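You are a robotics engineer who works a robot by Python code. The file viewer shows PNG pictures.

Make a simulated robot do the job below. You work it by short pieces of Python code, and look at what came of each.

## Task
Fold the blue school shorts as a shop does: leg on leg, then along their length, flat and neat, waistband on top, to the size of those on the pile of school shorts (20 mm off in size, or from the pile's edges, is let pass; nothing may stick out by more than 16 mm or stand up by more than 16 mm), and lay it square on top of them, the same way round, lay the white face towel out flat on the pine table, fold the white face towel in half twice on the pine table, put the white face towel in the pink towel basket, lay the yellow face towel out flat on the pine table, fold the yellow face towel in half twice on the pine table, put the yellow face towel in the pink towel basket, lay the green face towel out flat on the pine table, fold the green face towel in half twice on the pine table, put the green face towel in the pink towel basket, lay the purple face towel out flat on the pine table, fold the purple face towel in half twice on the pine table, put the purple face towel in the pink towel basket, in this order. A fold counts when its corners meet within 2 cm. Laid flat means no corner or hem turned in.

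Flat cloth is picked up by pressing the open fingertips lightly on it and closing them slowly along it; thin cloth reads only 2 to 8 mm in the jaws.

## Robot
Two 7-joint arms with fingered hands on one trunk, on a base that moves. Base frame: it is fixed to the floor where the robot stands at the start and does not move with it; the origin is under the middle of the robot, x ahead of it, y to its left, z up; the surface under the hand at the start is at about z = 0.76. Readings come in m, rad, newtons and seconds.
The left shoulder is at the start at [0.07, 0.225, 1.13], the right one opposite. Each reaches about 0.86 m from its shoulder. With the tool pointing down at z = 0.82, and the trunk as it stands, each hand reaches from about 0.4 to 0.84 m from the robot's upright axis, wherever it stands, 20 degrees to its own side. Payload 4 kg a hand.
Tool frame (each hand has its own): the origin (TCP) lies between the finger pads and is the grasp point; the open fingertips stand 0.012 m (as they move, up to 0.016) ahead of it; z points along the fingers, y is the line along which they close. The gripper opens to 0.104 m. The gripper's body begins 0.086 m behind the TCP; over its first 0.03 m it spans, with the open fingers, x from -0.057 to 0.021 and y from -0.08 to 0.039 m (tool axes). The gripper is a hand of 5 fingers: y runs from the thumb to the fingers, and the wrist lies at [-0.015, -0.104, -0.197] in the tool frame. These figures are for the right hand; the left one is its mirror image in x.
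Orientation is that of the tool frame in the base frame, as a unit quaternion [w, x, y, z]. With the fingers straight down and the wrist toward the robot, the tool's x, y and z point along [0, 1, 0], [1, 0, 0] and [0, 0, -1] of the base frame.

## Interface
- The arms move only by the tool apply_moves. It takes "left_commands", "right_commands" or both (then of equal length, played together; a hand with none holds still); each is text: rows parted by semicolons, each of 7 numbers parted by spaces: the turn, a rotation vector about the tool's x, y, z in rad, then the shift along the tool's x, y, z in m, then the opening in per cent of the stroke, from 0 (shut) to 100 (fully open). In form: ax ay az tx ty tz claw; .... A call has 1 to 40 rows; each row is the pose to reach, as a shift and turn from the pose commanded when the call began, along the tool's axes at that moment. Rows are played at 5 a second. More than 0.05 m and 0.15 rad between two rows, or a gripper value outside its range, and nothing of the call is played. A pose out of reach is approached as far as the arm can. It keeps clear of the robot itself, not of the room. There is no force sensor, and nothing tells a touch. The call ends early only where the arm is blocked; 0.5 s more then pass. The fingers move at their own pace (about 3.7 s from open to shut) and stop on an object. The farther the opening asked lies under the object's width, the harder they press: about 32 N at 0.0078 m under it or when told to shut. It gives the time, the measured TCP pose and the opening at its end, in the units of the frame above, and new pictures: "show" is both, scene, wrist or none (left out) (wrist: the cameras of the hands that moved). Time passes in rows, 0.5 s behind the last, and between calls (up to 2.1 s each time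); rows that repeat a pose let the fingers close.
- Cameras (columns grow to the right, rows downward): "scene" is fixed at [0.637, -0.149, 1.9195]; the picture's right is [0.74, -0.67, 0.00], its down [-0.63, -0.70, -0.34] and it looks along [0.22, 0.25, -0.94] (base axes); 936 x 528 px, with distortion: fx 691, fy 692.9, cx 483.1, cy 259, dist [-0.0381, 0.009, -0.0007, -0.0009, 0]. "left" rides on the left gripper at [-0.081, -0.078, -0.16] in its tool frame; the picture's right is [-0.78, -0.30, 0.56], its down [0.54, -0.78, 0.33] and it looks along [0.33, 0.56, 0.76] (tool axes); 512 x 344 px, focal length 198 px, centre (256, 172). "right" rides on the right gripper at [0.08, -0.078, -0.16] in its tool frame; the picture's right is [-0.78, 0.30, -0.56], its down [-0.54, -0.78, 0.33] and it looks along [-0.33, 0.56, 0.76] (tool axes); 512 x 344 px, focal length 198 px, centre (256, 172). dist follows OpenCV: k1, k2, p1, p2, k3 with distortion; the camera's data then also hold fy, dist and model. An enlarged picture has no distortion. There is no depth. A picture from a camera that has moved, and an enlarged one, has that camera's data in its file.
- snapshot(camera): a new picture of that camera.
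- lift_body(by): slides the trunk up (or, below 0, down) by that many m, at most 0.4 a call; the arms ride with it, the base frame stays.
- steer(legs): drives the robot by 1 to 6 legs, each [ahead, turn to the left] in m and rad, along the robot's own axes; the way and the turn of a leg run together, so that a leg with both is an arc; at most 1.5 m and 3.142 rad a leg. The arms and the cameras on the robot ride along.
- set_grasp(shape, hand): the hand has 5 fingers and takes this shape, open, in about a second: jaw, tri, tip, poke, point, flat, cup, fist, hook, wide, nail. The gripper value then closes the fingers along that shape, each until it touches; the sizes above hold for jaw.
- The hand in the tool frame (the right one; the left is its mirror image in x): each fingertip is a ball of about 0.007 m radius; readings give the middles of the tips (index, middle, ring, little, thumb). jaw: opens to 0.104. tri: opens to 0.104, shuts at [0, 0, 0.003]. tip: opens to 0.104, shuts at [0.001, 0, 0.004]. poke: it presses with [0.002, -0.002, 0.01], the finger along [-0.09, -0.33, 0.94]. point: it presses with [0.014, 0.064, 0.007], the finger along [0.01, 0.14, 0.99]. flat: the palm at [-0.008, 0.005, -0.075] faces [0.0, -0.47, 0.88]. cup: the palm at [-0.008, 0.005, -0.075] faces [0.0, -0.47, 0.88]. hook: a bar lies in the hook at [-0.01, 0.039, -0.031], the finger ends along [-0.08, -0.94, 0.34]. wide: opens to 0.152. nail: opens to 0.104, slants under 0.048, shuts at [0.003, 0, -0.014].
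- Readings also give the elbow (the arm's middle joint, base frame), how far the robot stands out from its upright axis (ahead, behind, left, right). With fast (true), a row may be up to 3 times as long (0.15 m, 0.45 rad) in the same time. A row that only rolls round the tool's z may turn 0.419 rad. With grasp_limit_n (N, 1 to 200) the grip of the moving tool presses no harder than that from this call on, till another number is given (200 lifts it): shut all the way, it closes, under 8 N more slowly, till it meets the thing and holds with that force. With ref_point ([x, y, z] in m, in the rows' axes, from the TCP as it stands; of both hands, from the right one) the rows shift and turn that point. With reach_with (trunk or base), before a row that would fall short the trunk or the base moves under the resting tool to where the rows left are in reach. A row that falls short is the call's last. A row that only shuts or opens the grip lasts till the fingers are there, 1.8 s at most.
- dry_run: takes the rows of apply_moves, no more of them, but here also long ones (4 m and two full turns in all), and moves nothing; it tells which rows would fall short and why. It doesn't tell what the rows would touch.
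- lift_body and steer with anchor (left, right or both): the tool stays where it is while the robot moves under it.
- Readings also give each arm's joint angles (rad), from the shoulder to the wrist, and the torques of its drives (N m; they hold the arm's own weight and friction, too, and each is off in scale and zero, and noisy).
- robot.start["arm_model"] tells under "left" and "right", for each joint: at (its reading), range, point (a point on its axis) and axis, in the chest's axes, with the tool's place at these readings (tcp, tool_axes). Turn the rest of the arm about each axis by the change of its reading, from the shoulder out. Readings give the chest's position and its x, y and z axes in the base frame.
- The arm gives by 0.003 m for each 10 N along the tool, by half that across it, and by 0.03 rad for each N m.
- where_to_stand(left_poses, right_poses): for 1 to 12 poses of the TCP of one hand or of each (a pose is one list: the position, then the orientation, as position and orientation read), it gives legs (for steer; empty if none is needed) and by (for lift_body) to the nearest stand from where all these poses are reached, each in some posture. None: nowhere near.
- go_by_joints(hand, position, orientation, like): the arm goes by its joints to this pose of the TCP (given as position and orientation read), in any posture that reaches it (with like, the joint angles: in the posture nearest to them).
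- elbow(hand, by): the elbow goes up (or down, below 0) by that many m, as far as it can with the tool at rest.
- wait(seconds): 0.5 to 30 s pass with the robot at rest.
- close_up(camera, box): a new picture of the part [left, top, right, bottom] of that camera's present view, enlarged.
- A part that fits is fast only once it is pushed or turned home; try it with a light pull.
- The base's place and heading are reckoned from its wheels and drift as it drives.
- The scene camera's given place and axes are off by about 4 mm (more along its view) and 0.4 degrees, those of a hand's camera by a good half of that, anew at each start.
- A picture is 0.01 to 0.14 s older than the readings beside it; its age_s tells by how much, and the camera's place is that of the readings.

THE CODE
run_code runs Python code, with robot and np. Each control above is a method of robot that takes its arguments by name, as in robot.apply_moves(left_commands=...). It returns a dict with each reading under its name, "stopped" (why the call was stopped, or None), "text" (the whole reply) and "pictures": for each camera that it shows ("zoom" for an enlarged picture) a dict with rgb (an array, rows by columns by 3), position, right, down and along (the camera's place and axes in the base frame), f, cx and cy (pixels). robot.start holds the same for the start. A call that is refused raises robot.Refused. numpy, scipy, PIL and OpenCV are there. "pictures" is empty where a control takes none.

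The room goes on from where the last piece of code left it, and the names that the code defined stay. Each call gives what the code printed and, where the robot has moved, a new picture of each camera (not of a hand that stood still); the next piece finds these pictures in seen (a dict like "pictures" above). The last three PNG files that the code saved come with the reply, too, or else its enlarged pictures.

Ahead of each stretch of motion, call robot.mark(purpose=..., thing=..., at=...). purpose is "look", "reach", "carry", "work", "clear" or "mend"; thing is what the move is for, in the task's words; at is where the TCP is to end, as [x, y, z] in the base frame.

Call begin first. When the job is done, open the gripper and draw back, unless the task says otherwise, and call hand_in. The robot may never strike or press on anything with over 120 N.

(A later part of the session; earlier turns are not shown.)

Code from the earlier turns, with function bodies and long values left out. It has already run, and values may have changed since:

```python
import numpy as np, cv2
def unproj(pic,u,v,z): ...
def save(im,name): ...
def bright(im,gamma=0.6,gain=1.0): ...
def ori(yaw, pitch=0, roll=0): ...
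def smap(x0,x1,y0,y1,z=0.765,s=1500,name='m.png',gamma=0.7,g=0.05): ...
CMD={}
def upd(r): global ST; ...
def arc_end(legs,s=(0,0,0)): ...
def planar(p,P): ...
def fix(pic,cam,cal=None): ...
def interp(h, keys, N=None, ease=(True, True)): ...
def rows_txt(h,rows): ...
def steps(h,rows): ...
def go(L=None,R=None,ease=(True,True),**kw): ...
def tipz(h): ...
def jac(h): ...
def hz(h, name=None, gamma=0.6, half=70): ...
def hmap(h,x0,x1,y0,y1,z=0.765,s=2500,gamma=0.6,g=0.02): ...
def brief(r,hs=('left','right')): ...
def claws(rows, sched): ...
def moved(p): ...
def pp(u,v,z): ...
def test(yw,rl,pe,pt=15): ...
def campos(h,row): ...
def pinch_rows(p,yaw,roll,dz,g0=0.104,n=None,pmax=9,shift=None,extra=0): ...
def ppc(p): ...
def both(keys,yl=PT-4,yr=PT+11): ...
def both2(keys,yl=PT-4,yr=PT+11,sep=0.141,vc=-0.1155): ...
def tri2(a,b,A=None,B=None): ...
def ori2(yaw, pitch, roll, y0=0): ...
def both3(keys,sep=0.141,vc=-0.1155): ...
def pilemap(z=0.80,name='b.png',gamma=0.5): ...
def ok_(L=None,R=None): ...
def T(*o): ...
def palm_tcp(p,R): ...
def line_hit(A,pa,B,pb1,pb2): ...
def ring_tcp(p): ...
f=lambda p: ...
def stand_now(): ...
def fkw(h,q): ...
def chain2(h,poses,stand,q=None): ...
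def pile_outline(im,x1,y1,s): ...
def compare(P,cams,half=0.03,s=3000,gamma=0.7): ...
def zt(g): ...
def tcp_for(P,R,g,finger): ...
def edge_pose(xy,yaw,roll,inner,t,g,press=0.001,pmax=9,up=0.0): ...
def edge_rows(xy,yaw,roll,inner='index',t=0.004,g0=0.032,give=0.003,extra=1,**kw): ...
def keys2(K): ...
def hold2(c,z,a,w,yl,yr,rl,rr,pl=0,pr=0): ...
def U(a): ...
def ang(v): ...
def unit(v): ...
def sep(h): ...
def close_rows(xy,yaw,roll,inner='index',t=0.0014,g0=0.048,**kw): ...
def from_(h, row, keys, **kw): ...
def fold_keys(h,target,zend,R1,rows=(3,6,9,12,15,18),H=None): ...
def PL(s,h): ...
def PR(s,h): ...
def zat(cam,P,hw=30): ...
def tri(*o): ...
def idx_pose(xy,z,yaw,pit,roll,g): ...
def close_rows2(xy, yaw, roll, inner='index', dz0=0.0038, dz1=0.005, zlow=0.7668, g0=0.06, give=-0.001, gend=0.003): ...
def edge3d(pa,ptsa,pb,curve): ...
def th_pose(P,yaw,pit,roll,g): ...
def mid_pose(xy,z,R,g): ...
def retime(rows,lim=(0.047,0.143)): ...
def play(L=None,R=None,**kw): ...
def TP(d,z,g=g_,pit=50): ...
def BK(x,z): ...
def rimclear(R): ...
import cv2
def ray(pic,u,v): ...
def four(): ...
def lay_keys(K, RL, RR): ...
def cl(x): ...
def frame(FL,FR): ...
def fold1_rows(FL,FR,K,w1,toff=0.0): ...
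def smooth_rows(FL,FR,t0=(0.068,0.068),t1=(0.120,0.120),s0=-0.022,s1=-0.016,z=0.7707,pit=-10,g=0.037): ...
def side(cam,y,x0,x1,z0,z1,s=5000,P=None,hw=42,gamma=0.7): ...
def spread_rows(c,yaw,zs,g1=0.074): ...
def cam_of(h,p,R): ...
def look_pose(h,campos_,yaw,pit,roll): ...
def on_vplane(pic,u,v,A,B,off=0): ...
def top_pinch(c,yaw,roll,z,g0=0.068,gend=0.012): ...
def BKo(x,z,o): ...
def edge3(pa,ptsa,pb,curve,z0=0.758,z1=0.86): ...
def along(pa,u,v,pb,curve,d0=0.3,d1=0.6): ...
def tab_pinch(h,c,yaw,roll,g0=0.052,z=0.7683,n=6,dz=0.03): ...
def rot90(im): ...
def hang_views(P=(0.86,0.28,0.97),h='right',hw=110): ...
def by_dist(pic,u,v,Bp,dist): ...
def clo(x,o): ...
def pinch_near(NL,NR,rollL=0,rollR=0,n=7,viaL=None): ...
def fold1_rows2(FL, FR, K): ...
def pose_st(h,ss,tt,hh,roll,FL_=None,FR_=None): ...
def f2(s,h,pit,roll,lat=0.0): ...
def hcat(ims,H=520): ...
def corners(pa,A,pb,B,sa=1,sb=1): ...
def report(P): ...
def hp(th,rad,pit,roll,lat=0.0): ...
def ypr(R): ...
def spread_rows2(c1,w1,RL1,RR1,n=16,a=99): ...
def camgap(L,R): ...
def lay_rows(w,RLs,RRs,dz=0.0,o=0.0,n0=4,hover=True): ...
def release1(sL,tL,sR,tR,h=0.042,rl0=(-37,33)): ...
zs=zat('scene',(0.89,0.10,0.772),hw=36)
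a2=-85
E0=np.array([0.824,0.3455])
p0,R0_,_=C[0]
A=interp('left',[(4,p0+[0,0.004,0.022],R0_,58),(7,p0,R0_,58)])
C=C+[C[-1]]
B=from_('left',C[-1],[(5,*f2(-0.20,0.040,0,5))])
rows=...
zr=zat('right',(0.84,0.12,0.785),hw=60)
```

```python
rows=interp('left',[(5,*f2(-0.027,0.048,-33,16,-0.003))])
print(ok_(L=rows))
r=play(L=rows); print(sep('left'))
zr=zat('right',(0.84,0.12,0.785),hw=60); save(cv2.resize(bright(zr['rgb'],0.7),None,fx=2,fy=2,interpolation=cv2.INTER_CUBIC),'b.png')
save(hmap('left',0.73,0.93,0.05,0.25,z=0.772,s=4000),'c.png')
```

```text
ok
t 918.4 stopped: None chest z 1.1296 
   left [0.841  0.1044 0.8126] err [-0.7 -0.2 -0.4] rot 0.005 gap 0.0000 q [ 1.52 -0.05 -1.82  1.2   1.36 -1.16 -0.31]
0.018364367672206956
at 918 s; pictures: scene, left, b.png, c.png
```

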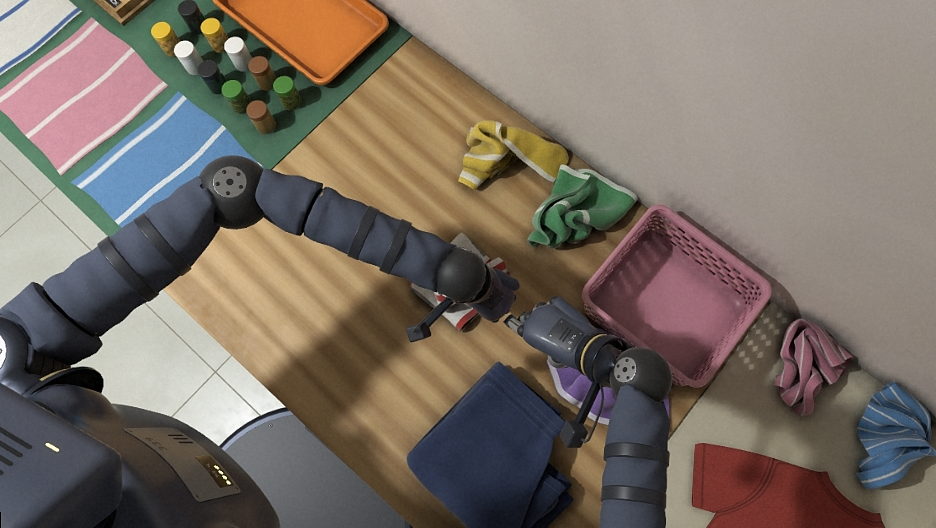

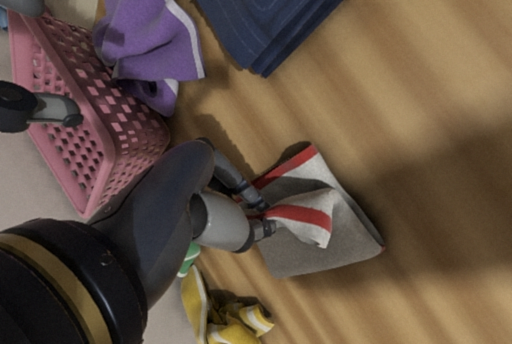

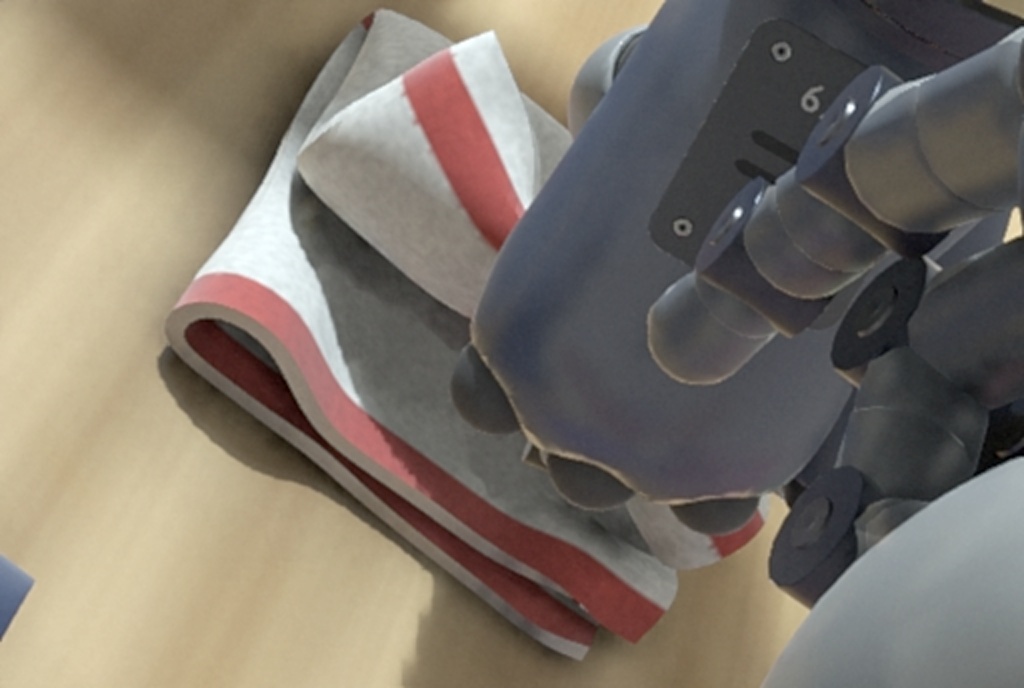

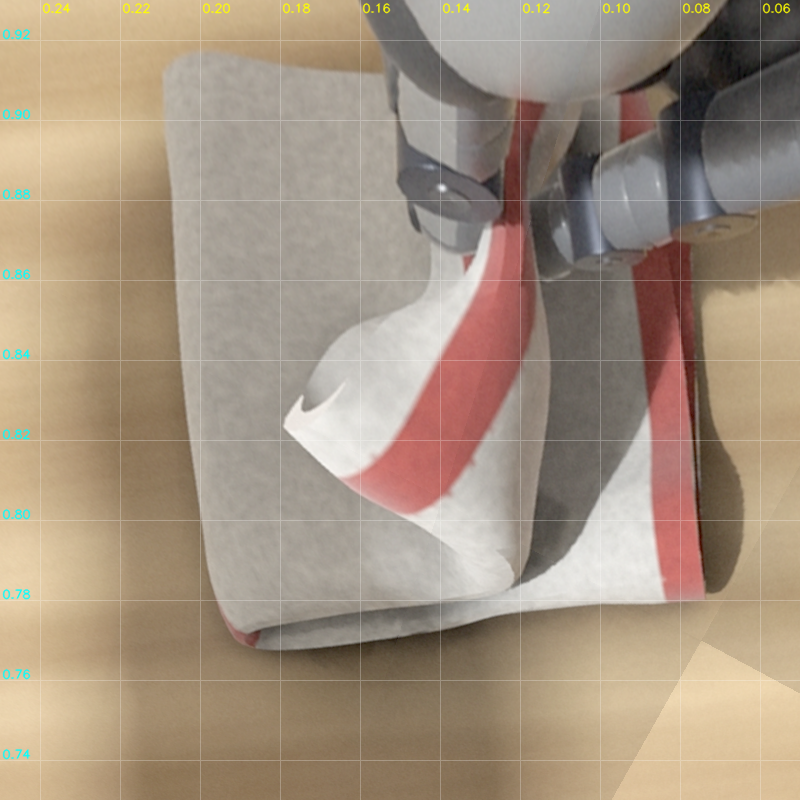

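```python
L=interp('left',[(5,*f2(-0.026,0.049,-32,16,-0.003)),(10,*f2(-0.021,0.052,-30,16,-0.003)),(14,*f2(-0.010,0.070,-24,14,-0.003)),(18,*f2(-0.04,0.115,-8,10,-0.003)),(26,(0.80,0.30,0.90),ori(-55,5,8),60)])
L=claws(L,{0:60})
R=interp('right',[(6,(0.835,-0.075,0.925),ori(98,12,-3),66)])
print(ok_(L=L,R=R))
robot.mark(purpose='clear',thing='white face towel',at=[0.80,0.30,0.90])
r=play(L=L,R=R)
zs=zat('scene',(0.885,0.095,0.778),hw=45); zr=zat('right',(0.855,0.095,0.778),hw=46)
save(bright(zs['rgb'],0.9),'c.png'); save(cv2.resize(bright(zr['rgb'],0.8),None,fx=2,fy=2,interpolation=cv2.INTER_CUBIC),'b.png')
smap(0.72,0.96,0.03,0.27,z=0.775,s=3500,name='a.png',g=0.02)
```

```text
ok
t 924.0 stopped: None chest z 1.13 
   left [0.7997 0.3002 0.8994] err [-0.3  0.2 -0.6] rot 0.005 gap 0.0646 q [ 1.27  0.88 -1.31  1.85  1.41 -0.9  -0.24]
   right [ 0.8349 -0.0749  0.9247] err [-0.1  0.1 -0.3] rot 0.004 gap 0.0678 q [ 1.52  1.09 -1.61  1.53  2.37 -1.14 -1.36]
map: x=0.960-row/3500  y=0.270-col/3500
at 924 s; pictures: scene, right, left, c.png, b.png, a.png
```

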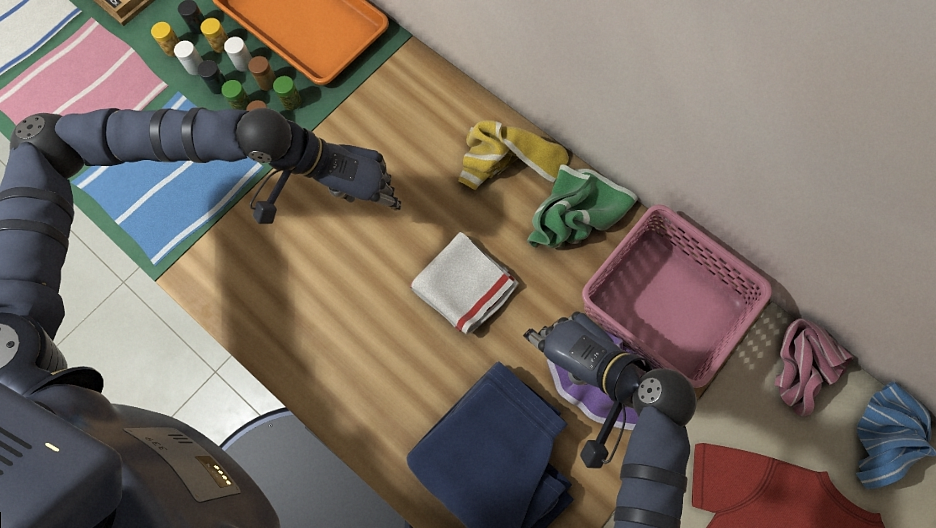

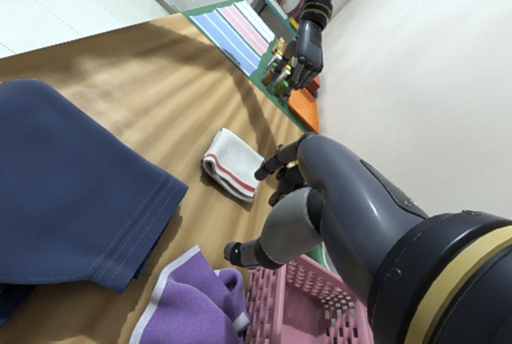

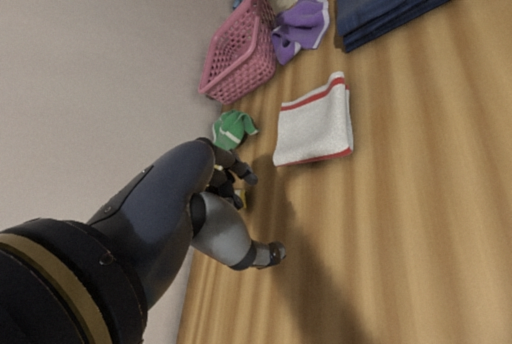

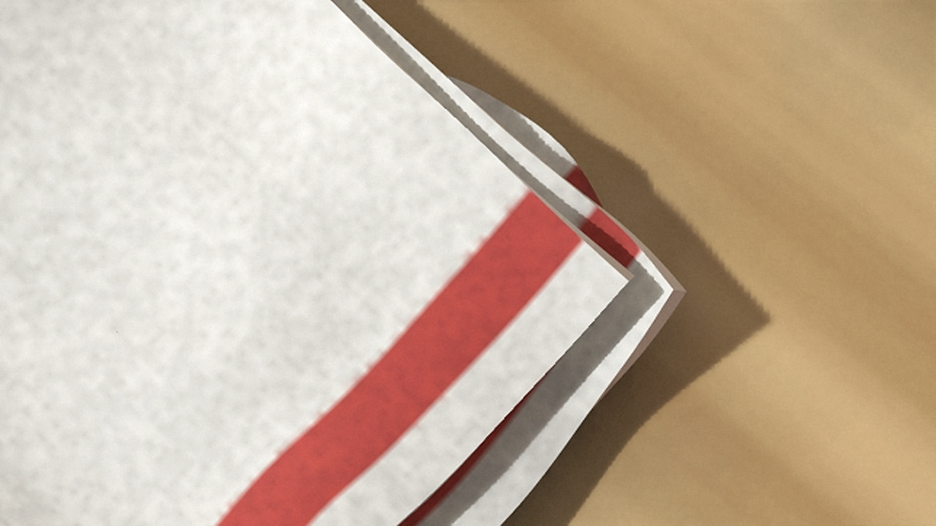

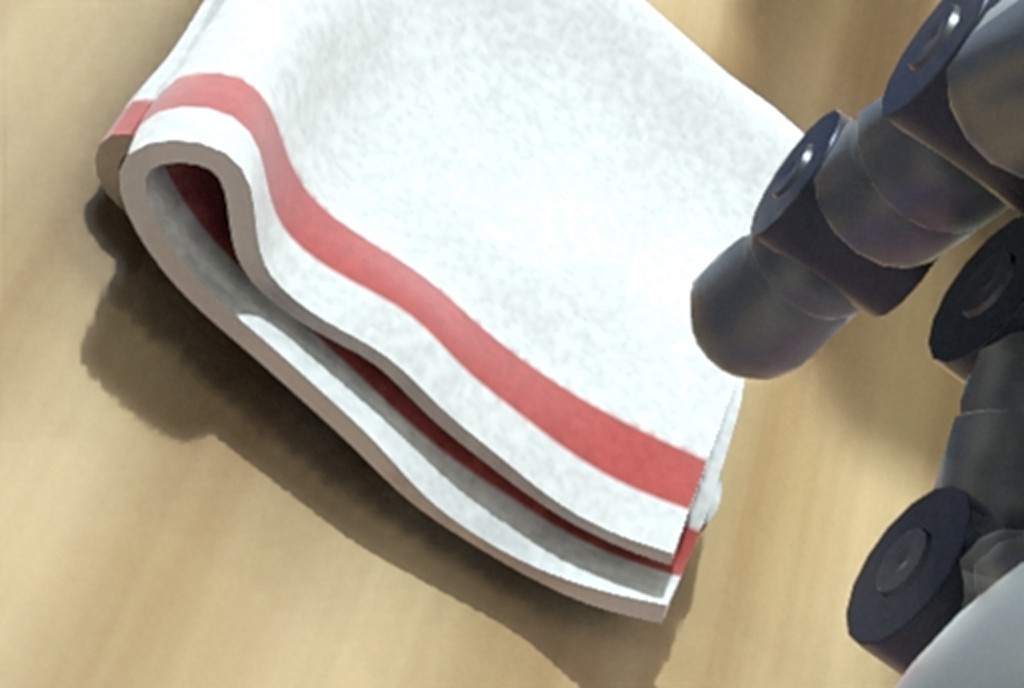

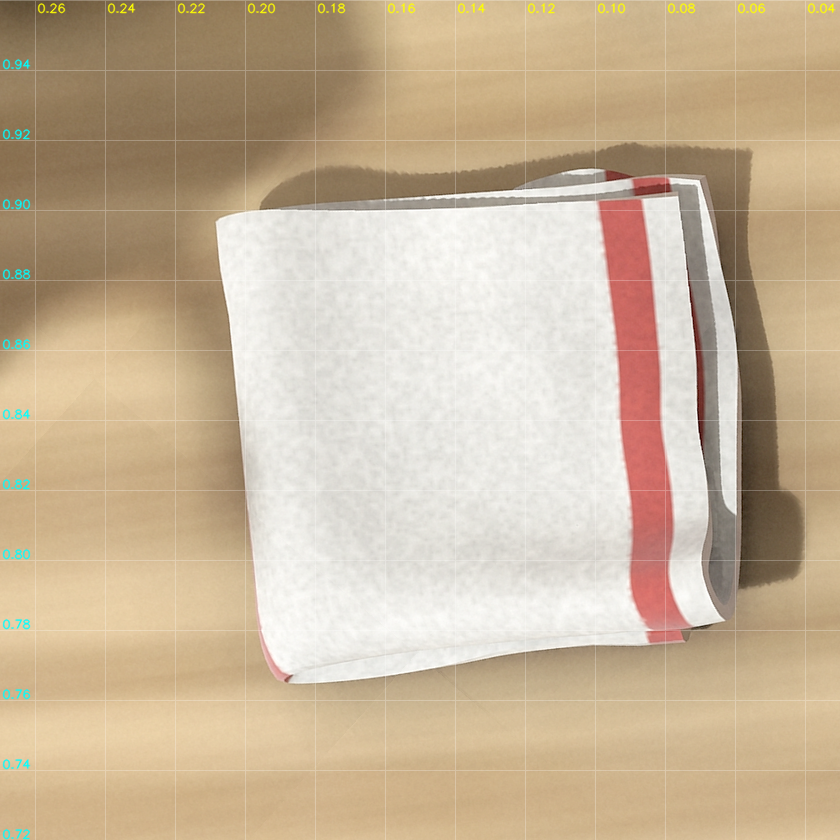

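```python
P4=tri((zs,633,277),(zr,676/2,556/2)); P3=tri((zs,686,292),(zr,663/2,621/2)); print(P3,P4)
def arch_rows(c,yaw,z=0.7785,g0=0.069,g1=0.055,roll=-32,n=13):
    R_=ori(yaw,0,roll); c0=g0/0.104*100; c1=g1/0.104*100; p0,_=mid_pose(c,z,R_,g0)
    A=claws(interp('left',[(n-6,p0+np.r_[0.04*U(yaw+90),0.06],ori(yaw-10,0,roll*0.75),c0),(n-3,p0+[0,0,0.02],R_,c0),(n,p0,R_,c0)]),{0:c0})
    return A+[(p0,R_,c0)]+[(p0+[0,0,0.0001*i],R_,c1) for i in range(1,4)]
ya=4; Ee=np.array([0.850,0.0785])
L=arch_rows(Ee+0.050*U(ya+90)+[0.001,0],ya)
gR=0.049; cR=gR/0.104*100
pw,Rw=th_pose(np.r_[Ee-0.034*U(ya+90),0.7715],ya+90,38,-2,gR)
R=claws(interp('right',[(9,pw+np.r_[-0.03*U(ya+90),0.045],ori(ya+90,30,-2),cR),(16,pw,Rw,cR)]),{0:cR})
print(pw,camgap(L,R),ok_(L=L,R=R))
robot.mark(purpose='reach',thing='white face towel',at=[float(v) for v in L[-1][0]])
r=play(L=L,R=R); tipz('left'); tipz('right')
save(cv2.resize(hz('right',half=95),None,fx=2,fy=2,interpolation=cv2.INTER_CUBIC),'b.png')
save(cv2.resize(hz('left',half=110),None,fx=2,fy=2,interpolation=cv2.INTER_CUBIC),'c.png')
zs=zat('scene',(0.85,0.11,0.79),hw=78); save(bright(zs['rgb'],0.8),'a.png')
```

```text
(array([0.9087, 0.0687, 0.7748]), np.float64(0.0012251019947944967)) (array([0.9016, 0.0746, 0.784 ]), np.float64(0.0013101918945173637))
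[0.8499 0.0686 0.7942] (np.float64(0.253), np.float64(0.255)) ok
t 928.3 stopped: None chest z 1.1289 
   left [0.8476 0.1292 0.7832] err [ 0.2 -0.6  2.1] rot 0.004 gap 0.0450 q [ 0.92  0.43 -1.28  1.62  0.6  -0.84  1.35]
   right [0.849  0.0688 0.7943] err [-0.9  0.2  0.1] rot 0.004 gap 0.0485 q [ 0.83  0.7  -1.07  1.21  2.45 -1.02 -1.69]
   left tips [[0.8742, 0.1281, 0.7806], [0.8416, 0.1619, 0.8206], [0.8365, 0.18, 0.819], [0.8192, 0.1239, 0.7817]]
   right tips [[0.8464, 0.0967, 0.8107], [0.8587, 0.0372, 0.8285], [0.8747, 0.0318, 0.8345], [0.8516, 0.0447, 0.7728]]
at 929 s; pictures: scene, right, left, b.png, c.png, a.png
```

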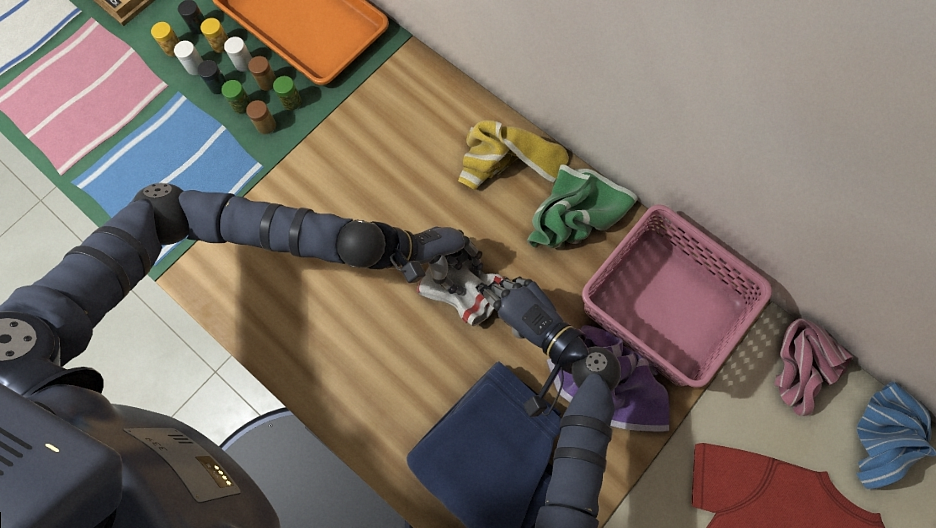

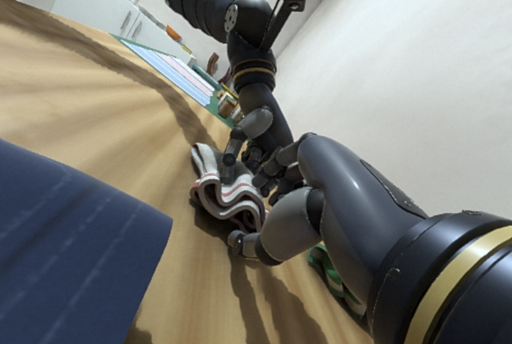

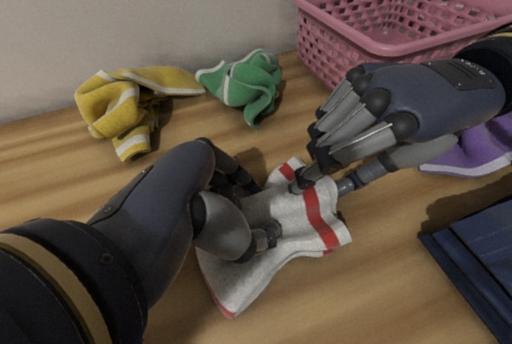

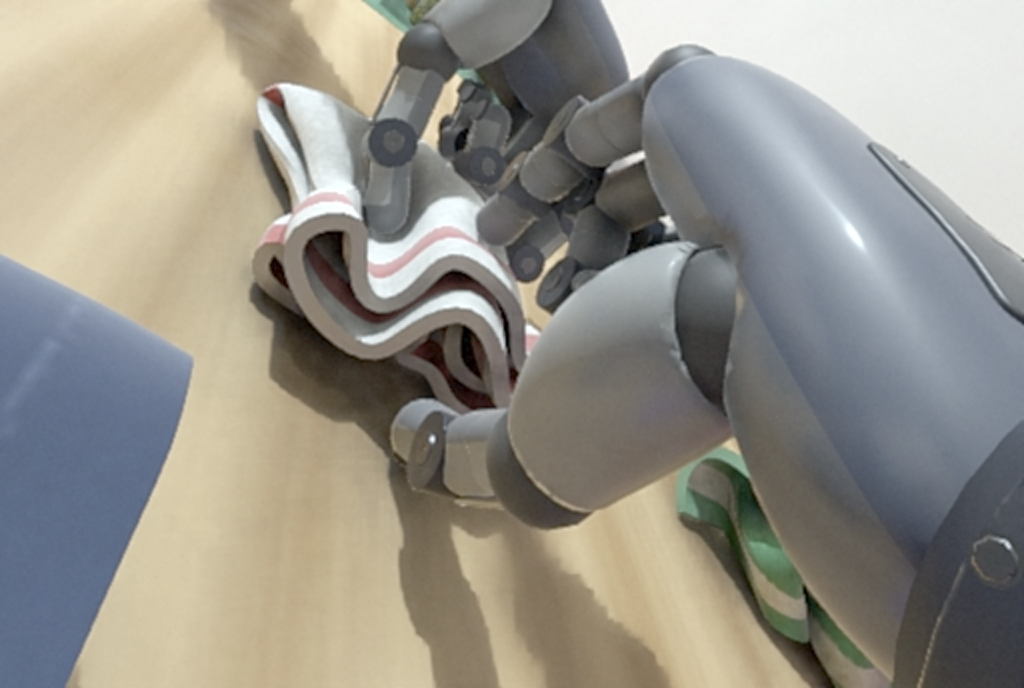

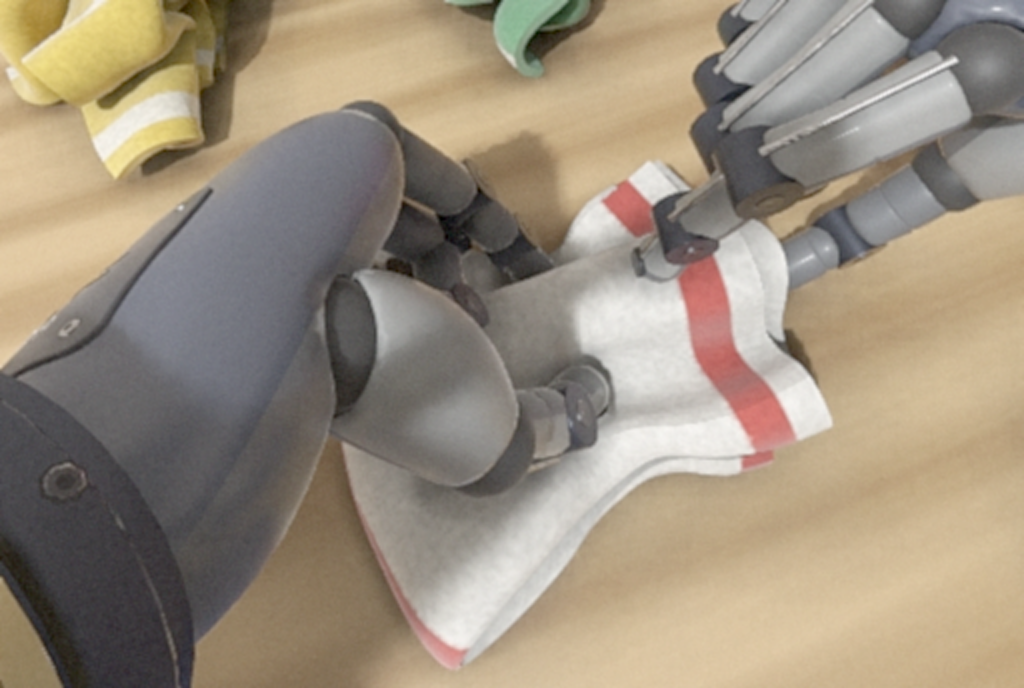

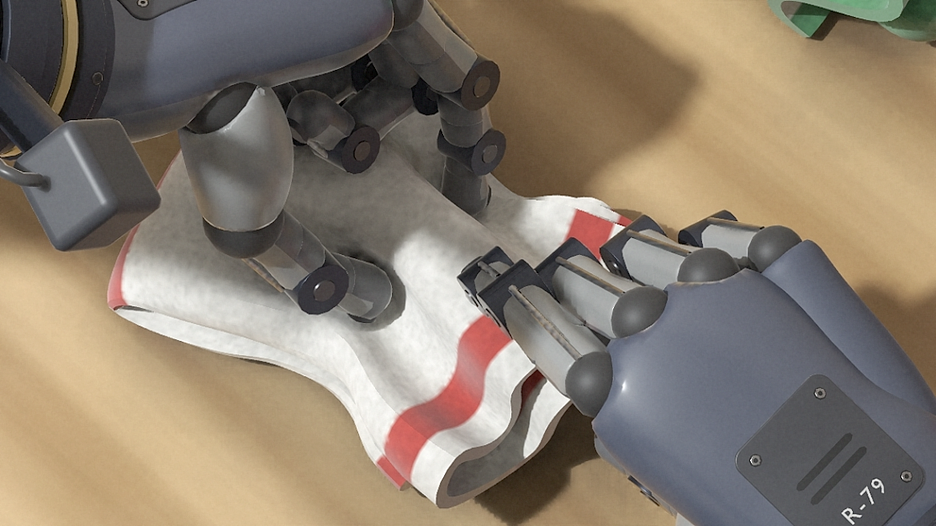

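```python
zr=zat('right',(0.85,0.078,0.778),hw=34); save(cv2.resize(bright(zr['rgb'],0.5),None,fx=2,fy=2,interpolation=cv2.INTER_CUBIC),'b.png')
save(side('right',0.078,0.78,0.92,0.755,0.82,s=7000,hw=55,gamma=0.5),'a.png')
```

```text
at 929 s; pictures: b.png, a.png
```

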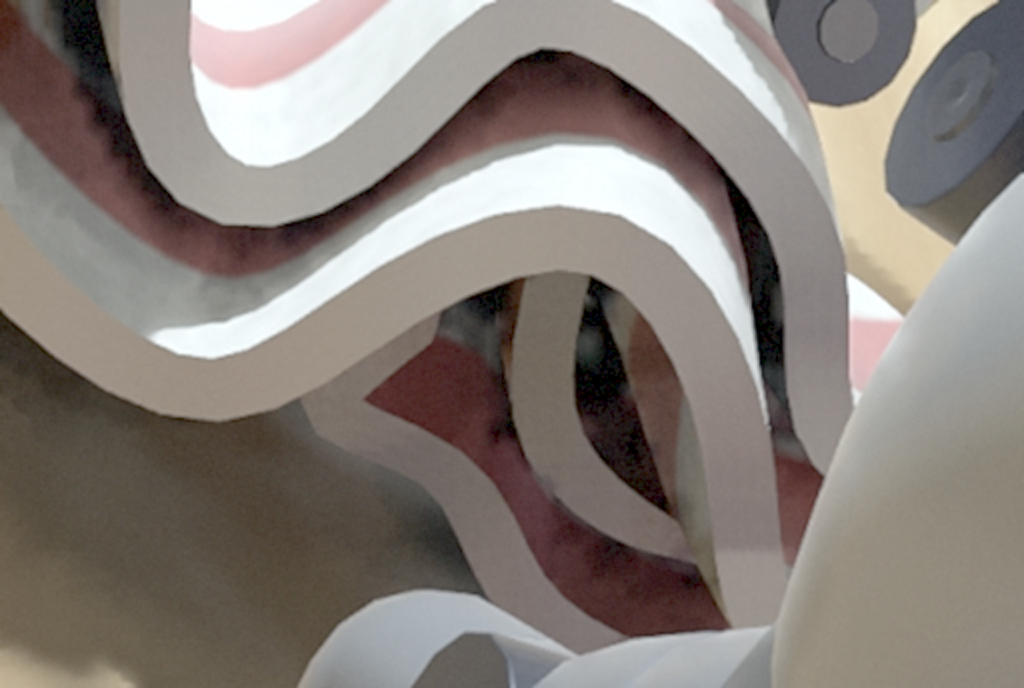

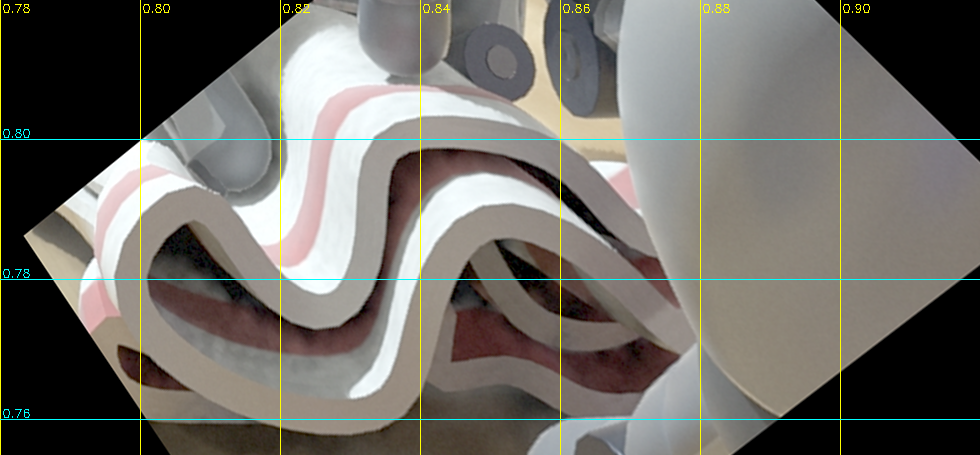

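```python
p,R_,_=CMD['left']; c0=0.069/0.104*100
L=[(p+[0,0,0.0002*i],R_,c0) for i in range(1,8)]
L=L+from_('left',L[-1],[(3,p+[0,0.002,0.02],R_,c0),(7,p+[-0.01,0.05,0.075],ori(-8,0,-22),c0),(16,(0.80,0.30,0.90),ori(-55,5,8),60)])
R=claws(interp('right',[(9,CMD['right'][0],CMD['right'][1],75),(23,(0.848,0.075,0.845),ori(94,14,-2),75)]),{8:75})
print(camgap(L,R),ok_(L=L,R=R))
robot.mark(purpose='clear',thing='white face towel',at=[0.80,0.30,0.90])
r=play(L=L,R=R)
zs=zat('scene',(0.85,0.13,0.778),hw=70); zr=zat('right',(0.845,0.085,0.775),hw=75)
save(cv2.resize(bright(zr['rgb'],0.7),None,fx=2,fy=2,interpolation=cv2.INTER_CUBIC),'b.png')
smap(0.72,0.96,0.03,0.27,z=0.775,s=3500,name='a.png',g=0.02)
save(hmap('left',0.73,0.93,0.04,0.24,z=0.778,s=4000),'c.png')
```

```text
(np.float64(0.255), np.float64(0.383)) ok
t 935.2 stopped: None chest z 1.1291 
   left [0.8    0.3002 0.8993] err [ 0.   0.2 -0.7] rot 0.004 gap 0.0635 q [ 1.29  0.88 -1.34  1.85  1.42 -0.89 -0.23]
   right [0.8473 0.0749 0.8453] err [-0.7 -0.1  0.3] rot 0.003 gap 0.0773 q [ 1.2   0.76 -1.36  1.47  2.05 -0.92 -1.09]
map: x=0.960-row/3500  y=0.270-col/3500
at 935 s; pictures: scene, right, left, b.png, a.png, c.png
```

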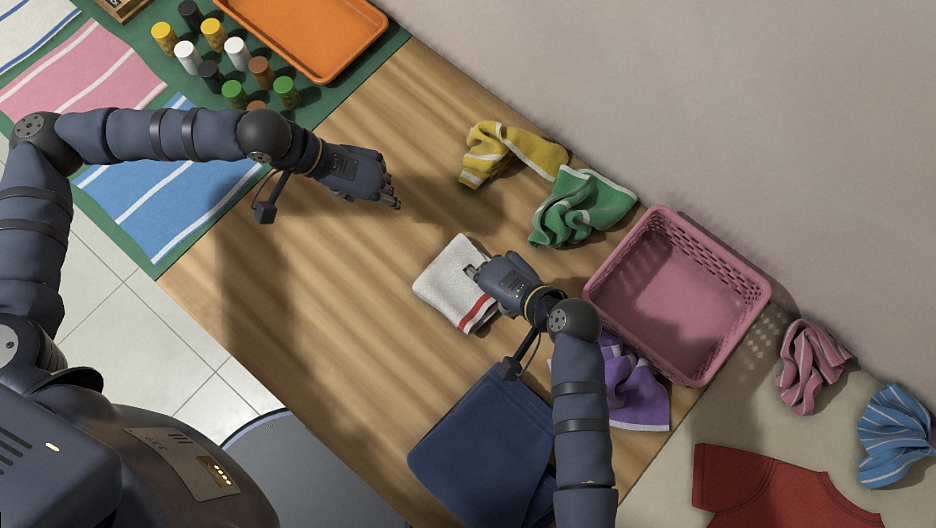

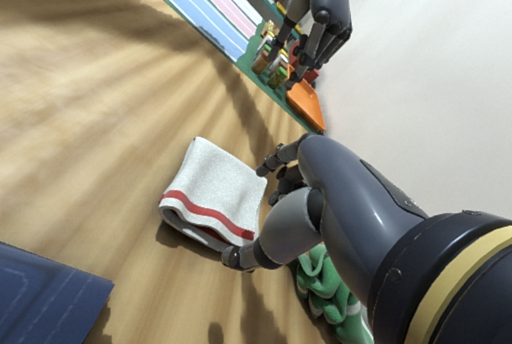

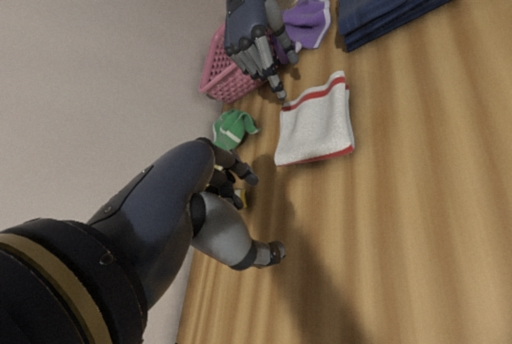

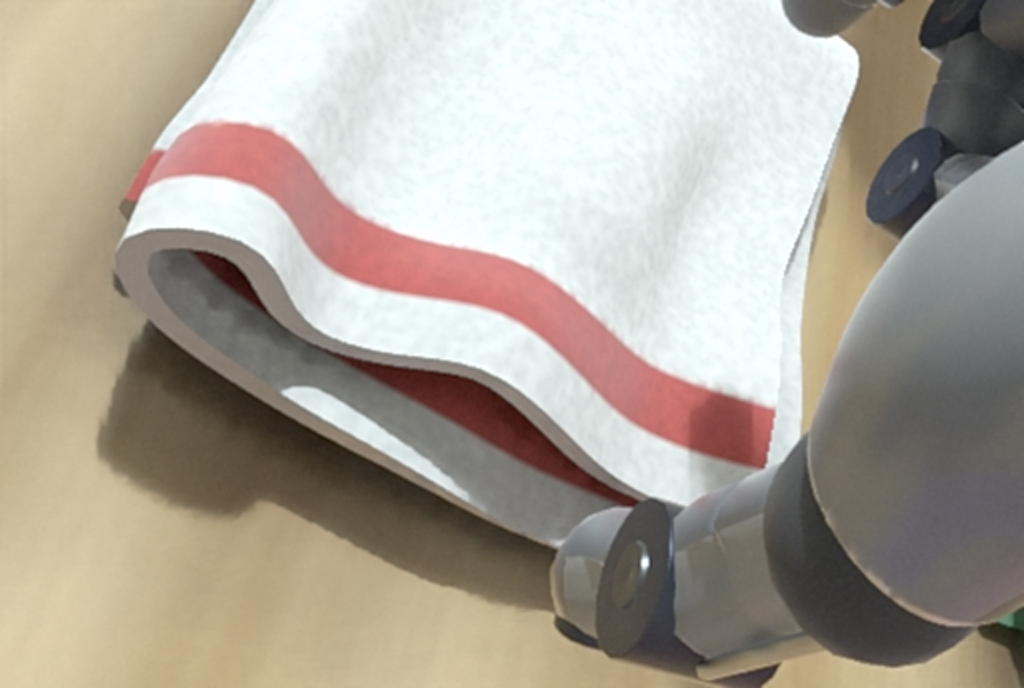

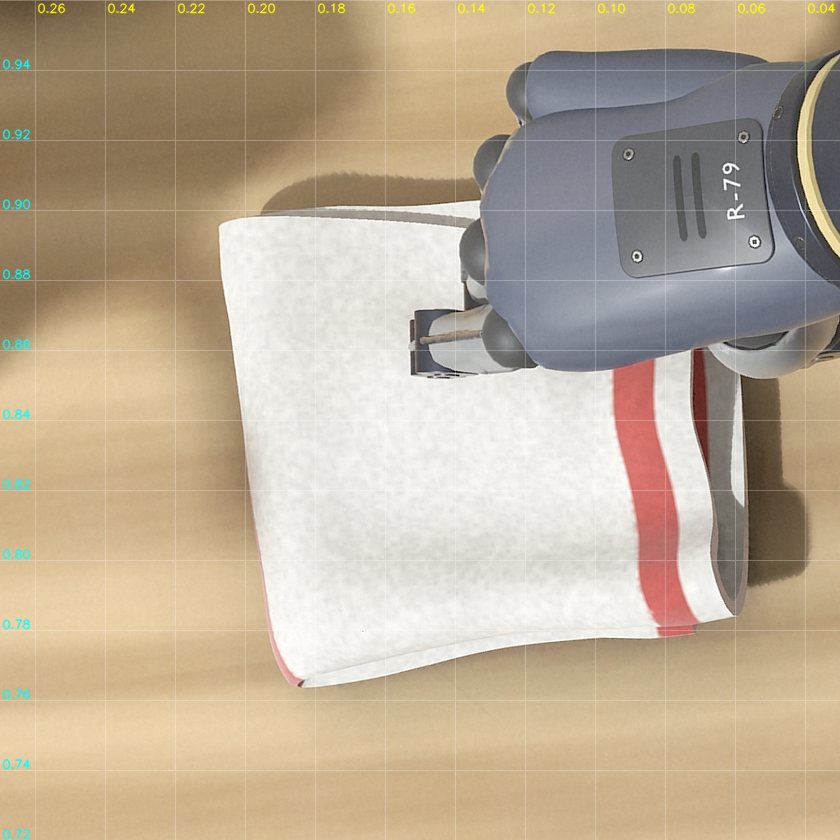

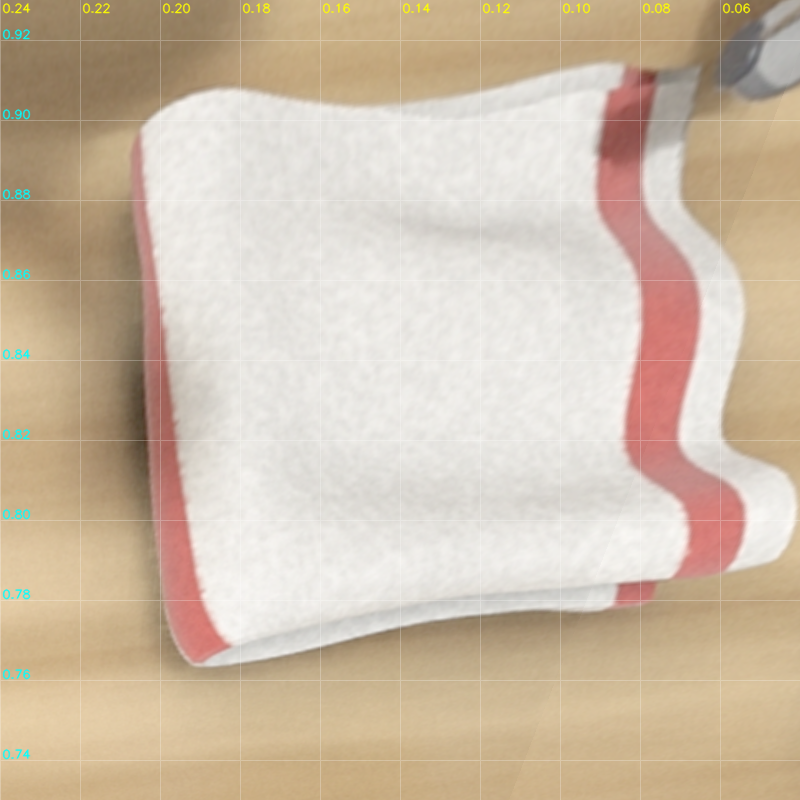

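```python
zs=zat('scene',(0.82,0.068,0.776),hw=36); zr=zat('right',(0.83,0.068,0.776),hw=50)
save(bright(zs['rgb'],0.9),'a.png'); save(cv2.resize(bright(zr['rgb'],0.7),None,fx=2,fy=2,interpolation=cv2.INTER_CUBIC),'b.png')
```

```text
at 935 s; pictures: a.png, b.png
```

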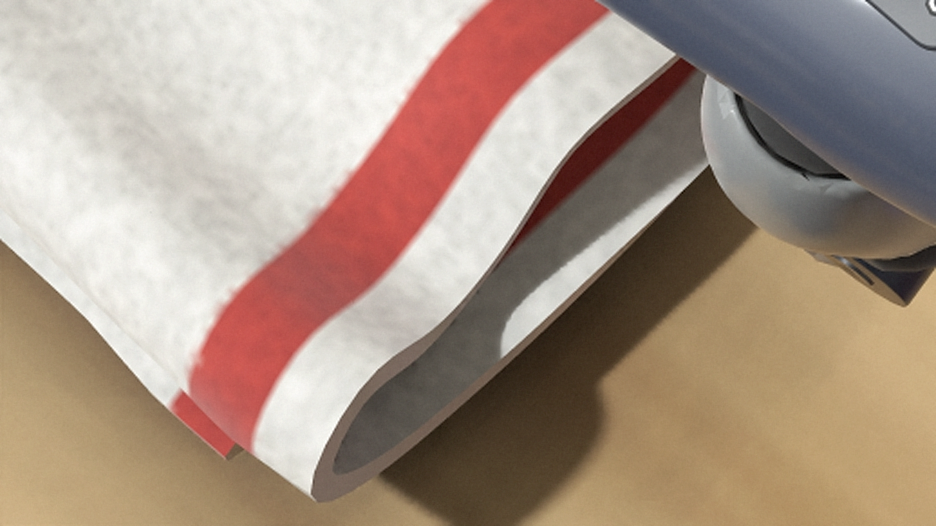

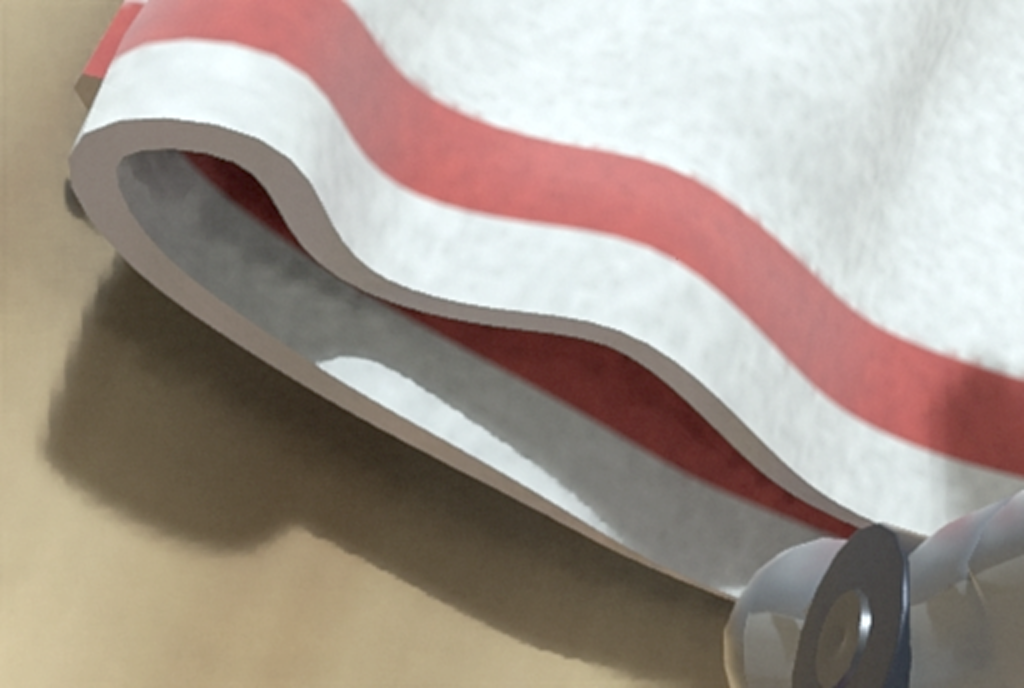

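```python
c3=np.array([(130,255),(220,318),(320,378),(420,440),(520,495),(620,548),(735,600)])/2
c4=np.array([(290,190),(330,248),(380,288),(480,315),(580,330),(640,352),(700,400),(770,462),(850,518)])/2
print(edge3(zs,[(420,432),(500,368),(570,300),(640,234),(700,172)],zr,c3))
print(edge3(zs,[(400,358),(450,322),(500,262),(550,185),(600,124),(660,72)],zr,c4))
print(unproj(zs,228,460,0.769))
```

```text
[[0.8015 0.0584 0.767 ]
 [0.815  0.0575 0.7685]
 [0.8285 0.0586 0.766 ]
 [0.8415 0.0591 0.766 ]
 [0.8534 0.0602 0.765 ]]
[[0.8043 0.0652 0.78  ]
 [0.8128 0.0649 0.7775]
 [0.8225 0.0658 0.781 ]
 [0.8335 0.0682 0.786 ]
 [0.8443 0.0702 0.7845]
 [0.8556 0.0709 0.781 ]]
[0.7799 0.0722 0.769 ]
at 935 s; pictures: none, as the robot has not moved
```

```python
yw=94; xy=np.array([0.847,0.102]); g0=0.042; C=[]
n=int(np.ceil(g0/0.0058))+1
for i in range(n+1):
    g=max(0.004,g0-0.029*(0.2*i+0.05)) if i else g0; s=g+0.017
    zth=np.interp(xy[1]-s,[0.050,0.066],[0.7718,0.778]); zi=0.7812+0.0008*(i>=n-1)
    C.append((*idx_pose(xy,zi,yw,np.degrees(np.arcsin((zi-zth)/s)),-2,g),0))
p0,R0_,_=C[0]; c0=g0/0.104*100
A=claws(interp('right',[(5,p0+[0,-0.002,0.016],R0_,c0),(8,p0,R0_,c0)]),{0:c0})
C=C+[C[-1]]; pe=C[-1][0]; print(p0,pe)
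B=from_('right',C[-1],[(5,pe+np.r_[0.012*U(yw),0.035],ori(yw,8,-2),0)])
rows=A+C[1:]+B
print(ok_(R=rows))
robot.mark(purpose='mend',thing='white face towel',at=[float(v) for v in rows[-1][0]])
r=play(R=rows,grasp_limit_n=12); print(sep('right')); tipz('right')
save(cv2.resize(hz('right',half=95),None,fx=2,fy=2,interpolation=cv2.INTER_CUBIC),'b.png')
smap(0.72,0.96,0.03,0.27,z=0.772,s=3500,name='a.png',g=0.02)
```

```text
[0.8491 0.0724 0.7796] [0.8477 0.0909 0.7843]
ok
t 940.3 stopped: None chest z 1.1299 
   right [0.8462 0.103  0.8192] err [-0.7  0.1 -0.1] rot 0.002 gap 0.0000 q [ 1.23  0.65 -1.43  1.44  1.9  -0.89 -0.96]
0.01857821304646924
   right tips [[0.8446, 0.1115, 0.8162], [0.8543, 0.0938, 0.8777], [0.87, 0.0907, 0.8835], [0.8477, 0.0933, 0.8138]]
map: x=0.960-row/3500  y=0.270-col/3500
at 940 s; pictures: scene, right, b.png, a.png
```

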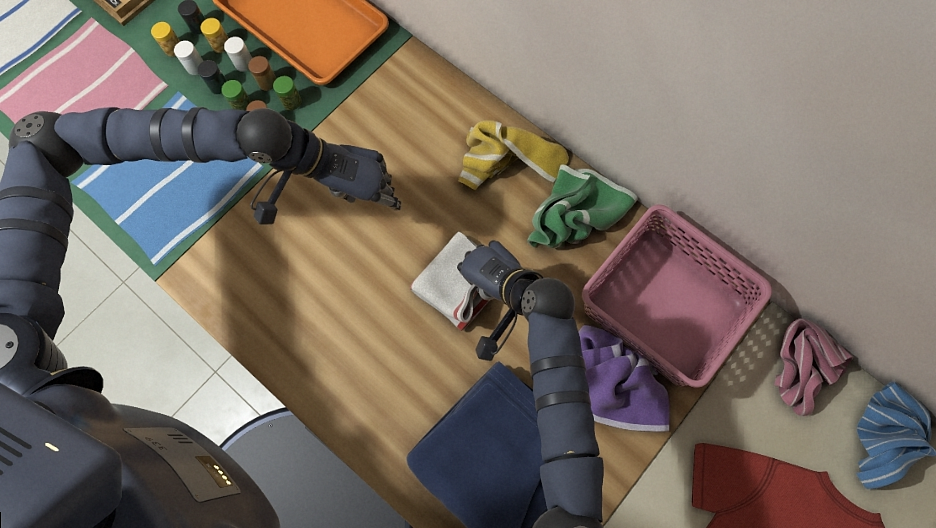

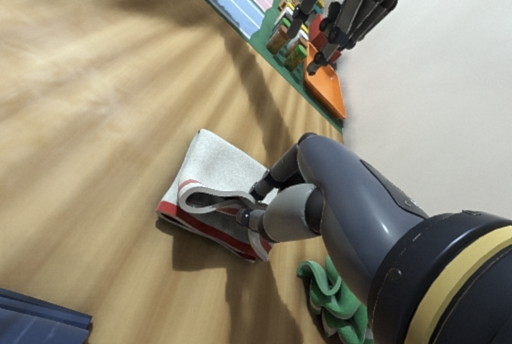

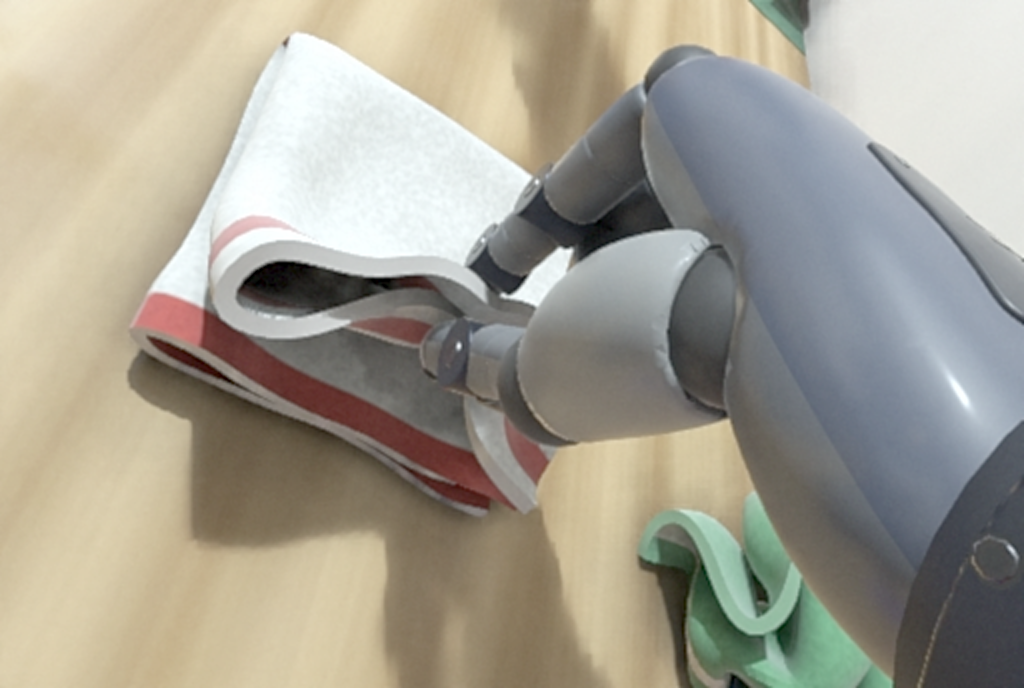

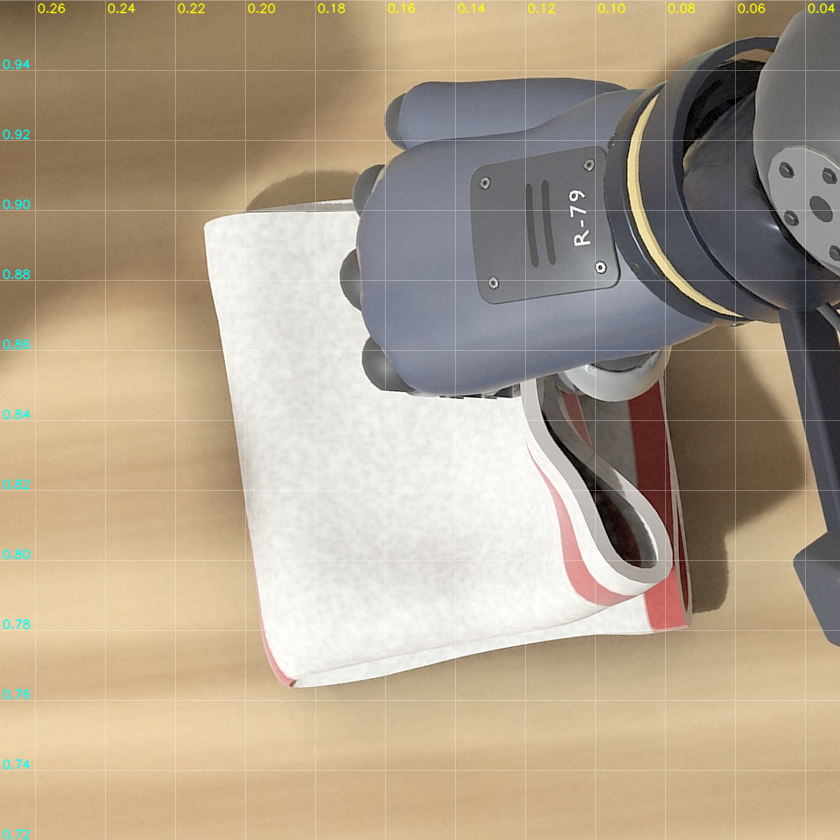

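```python
u=U(yw)
rows=interp('right',[(5,pe+np.r_[0.045*u,0.066],ori(yw,4,-2),0),(9,pe+np.r_[0.045*u,0.044],ori(yw,12,-2),0),(14,pe+np.r_[0.024*u,0.026],ori(yw,22,-2),0)])
print(ok_(R=rows))
r=play(R=rows); print(sep('right')); tipz('right')
save(cv2.resize(hz('right',half=95),None,fx=2,fy=2,interpolation=cv2.INTER_CUBIC),'b.png')
smap(0.72,0.96,0.03,0.27,z=0.772,s=3500,name='a.png',g=0.02)
save(hmap('right',0.74,0.94,0.04,0.24,z=0.766,s=4000),'c.png')
```

```text
ok
t 943.4 stopped: None chest z 1.1287 
   right [0.8459 0.1146 0.8102] err [-0.1 -0.2 -0.1] rot 0.002 gap 0.0000 q [ 1.04  0.66 -1.26  1.38  2.11 -0.85 -1.25]
0.01626806687962648
   right tips [[0.8439, 0.124, 0.8085], [0.8552, 0.0916, 0.8646], [0.871, 0.0879, 0.8698], [0.8462, 0.1087, 0.8034]]
map: x=0.960-row/3500  y=0.270-col/3500
at 943 s; pictures: scene, right, b.png, a.png, c.png
```

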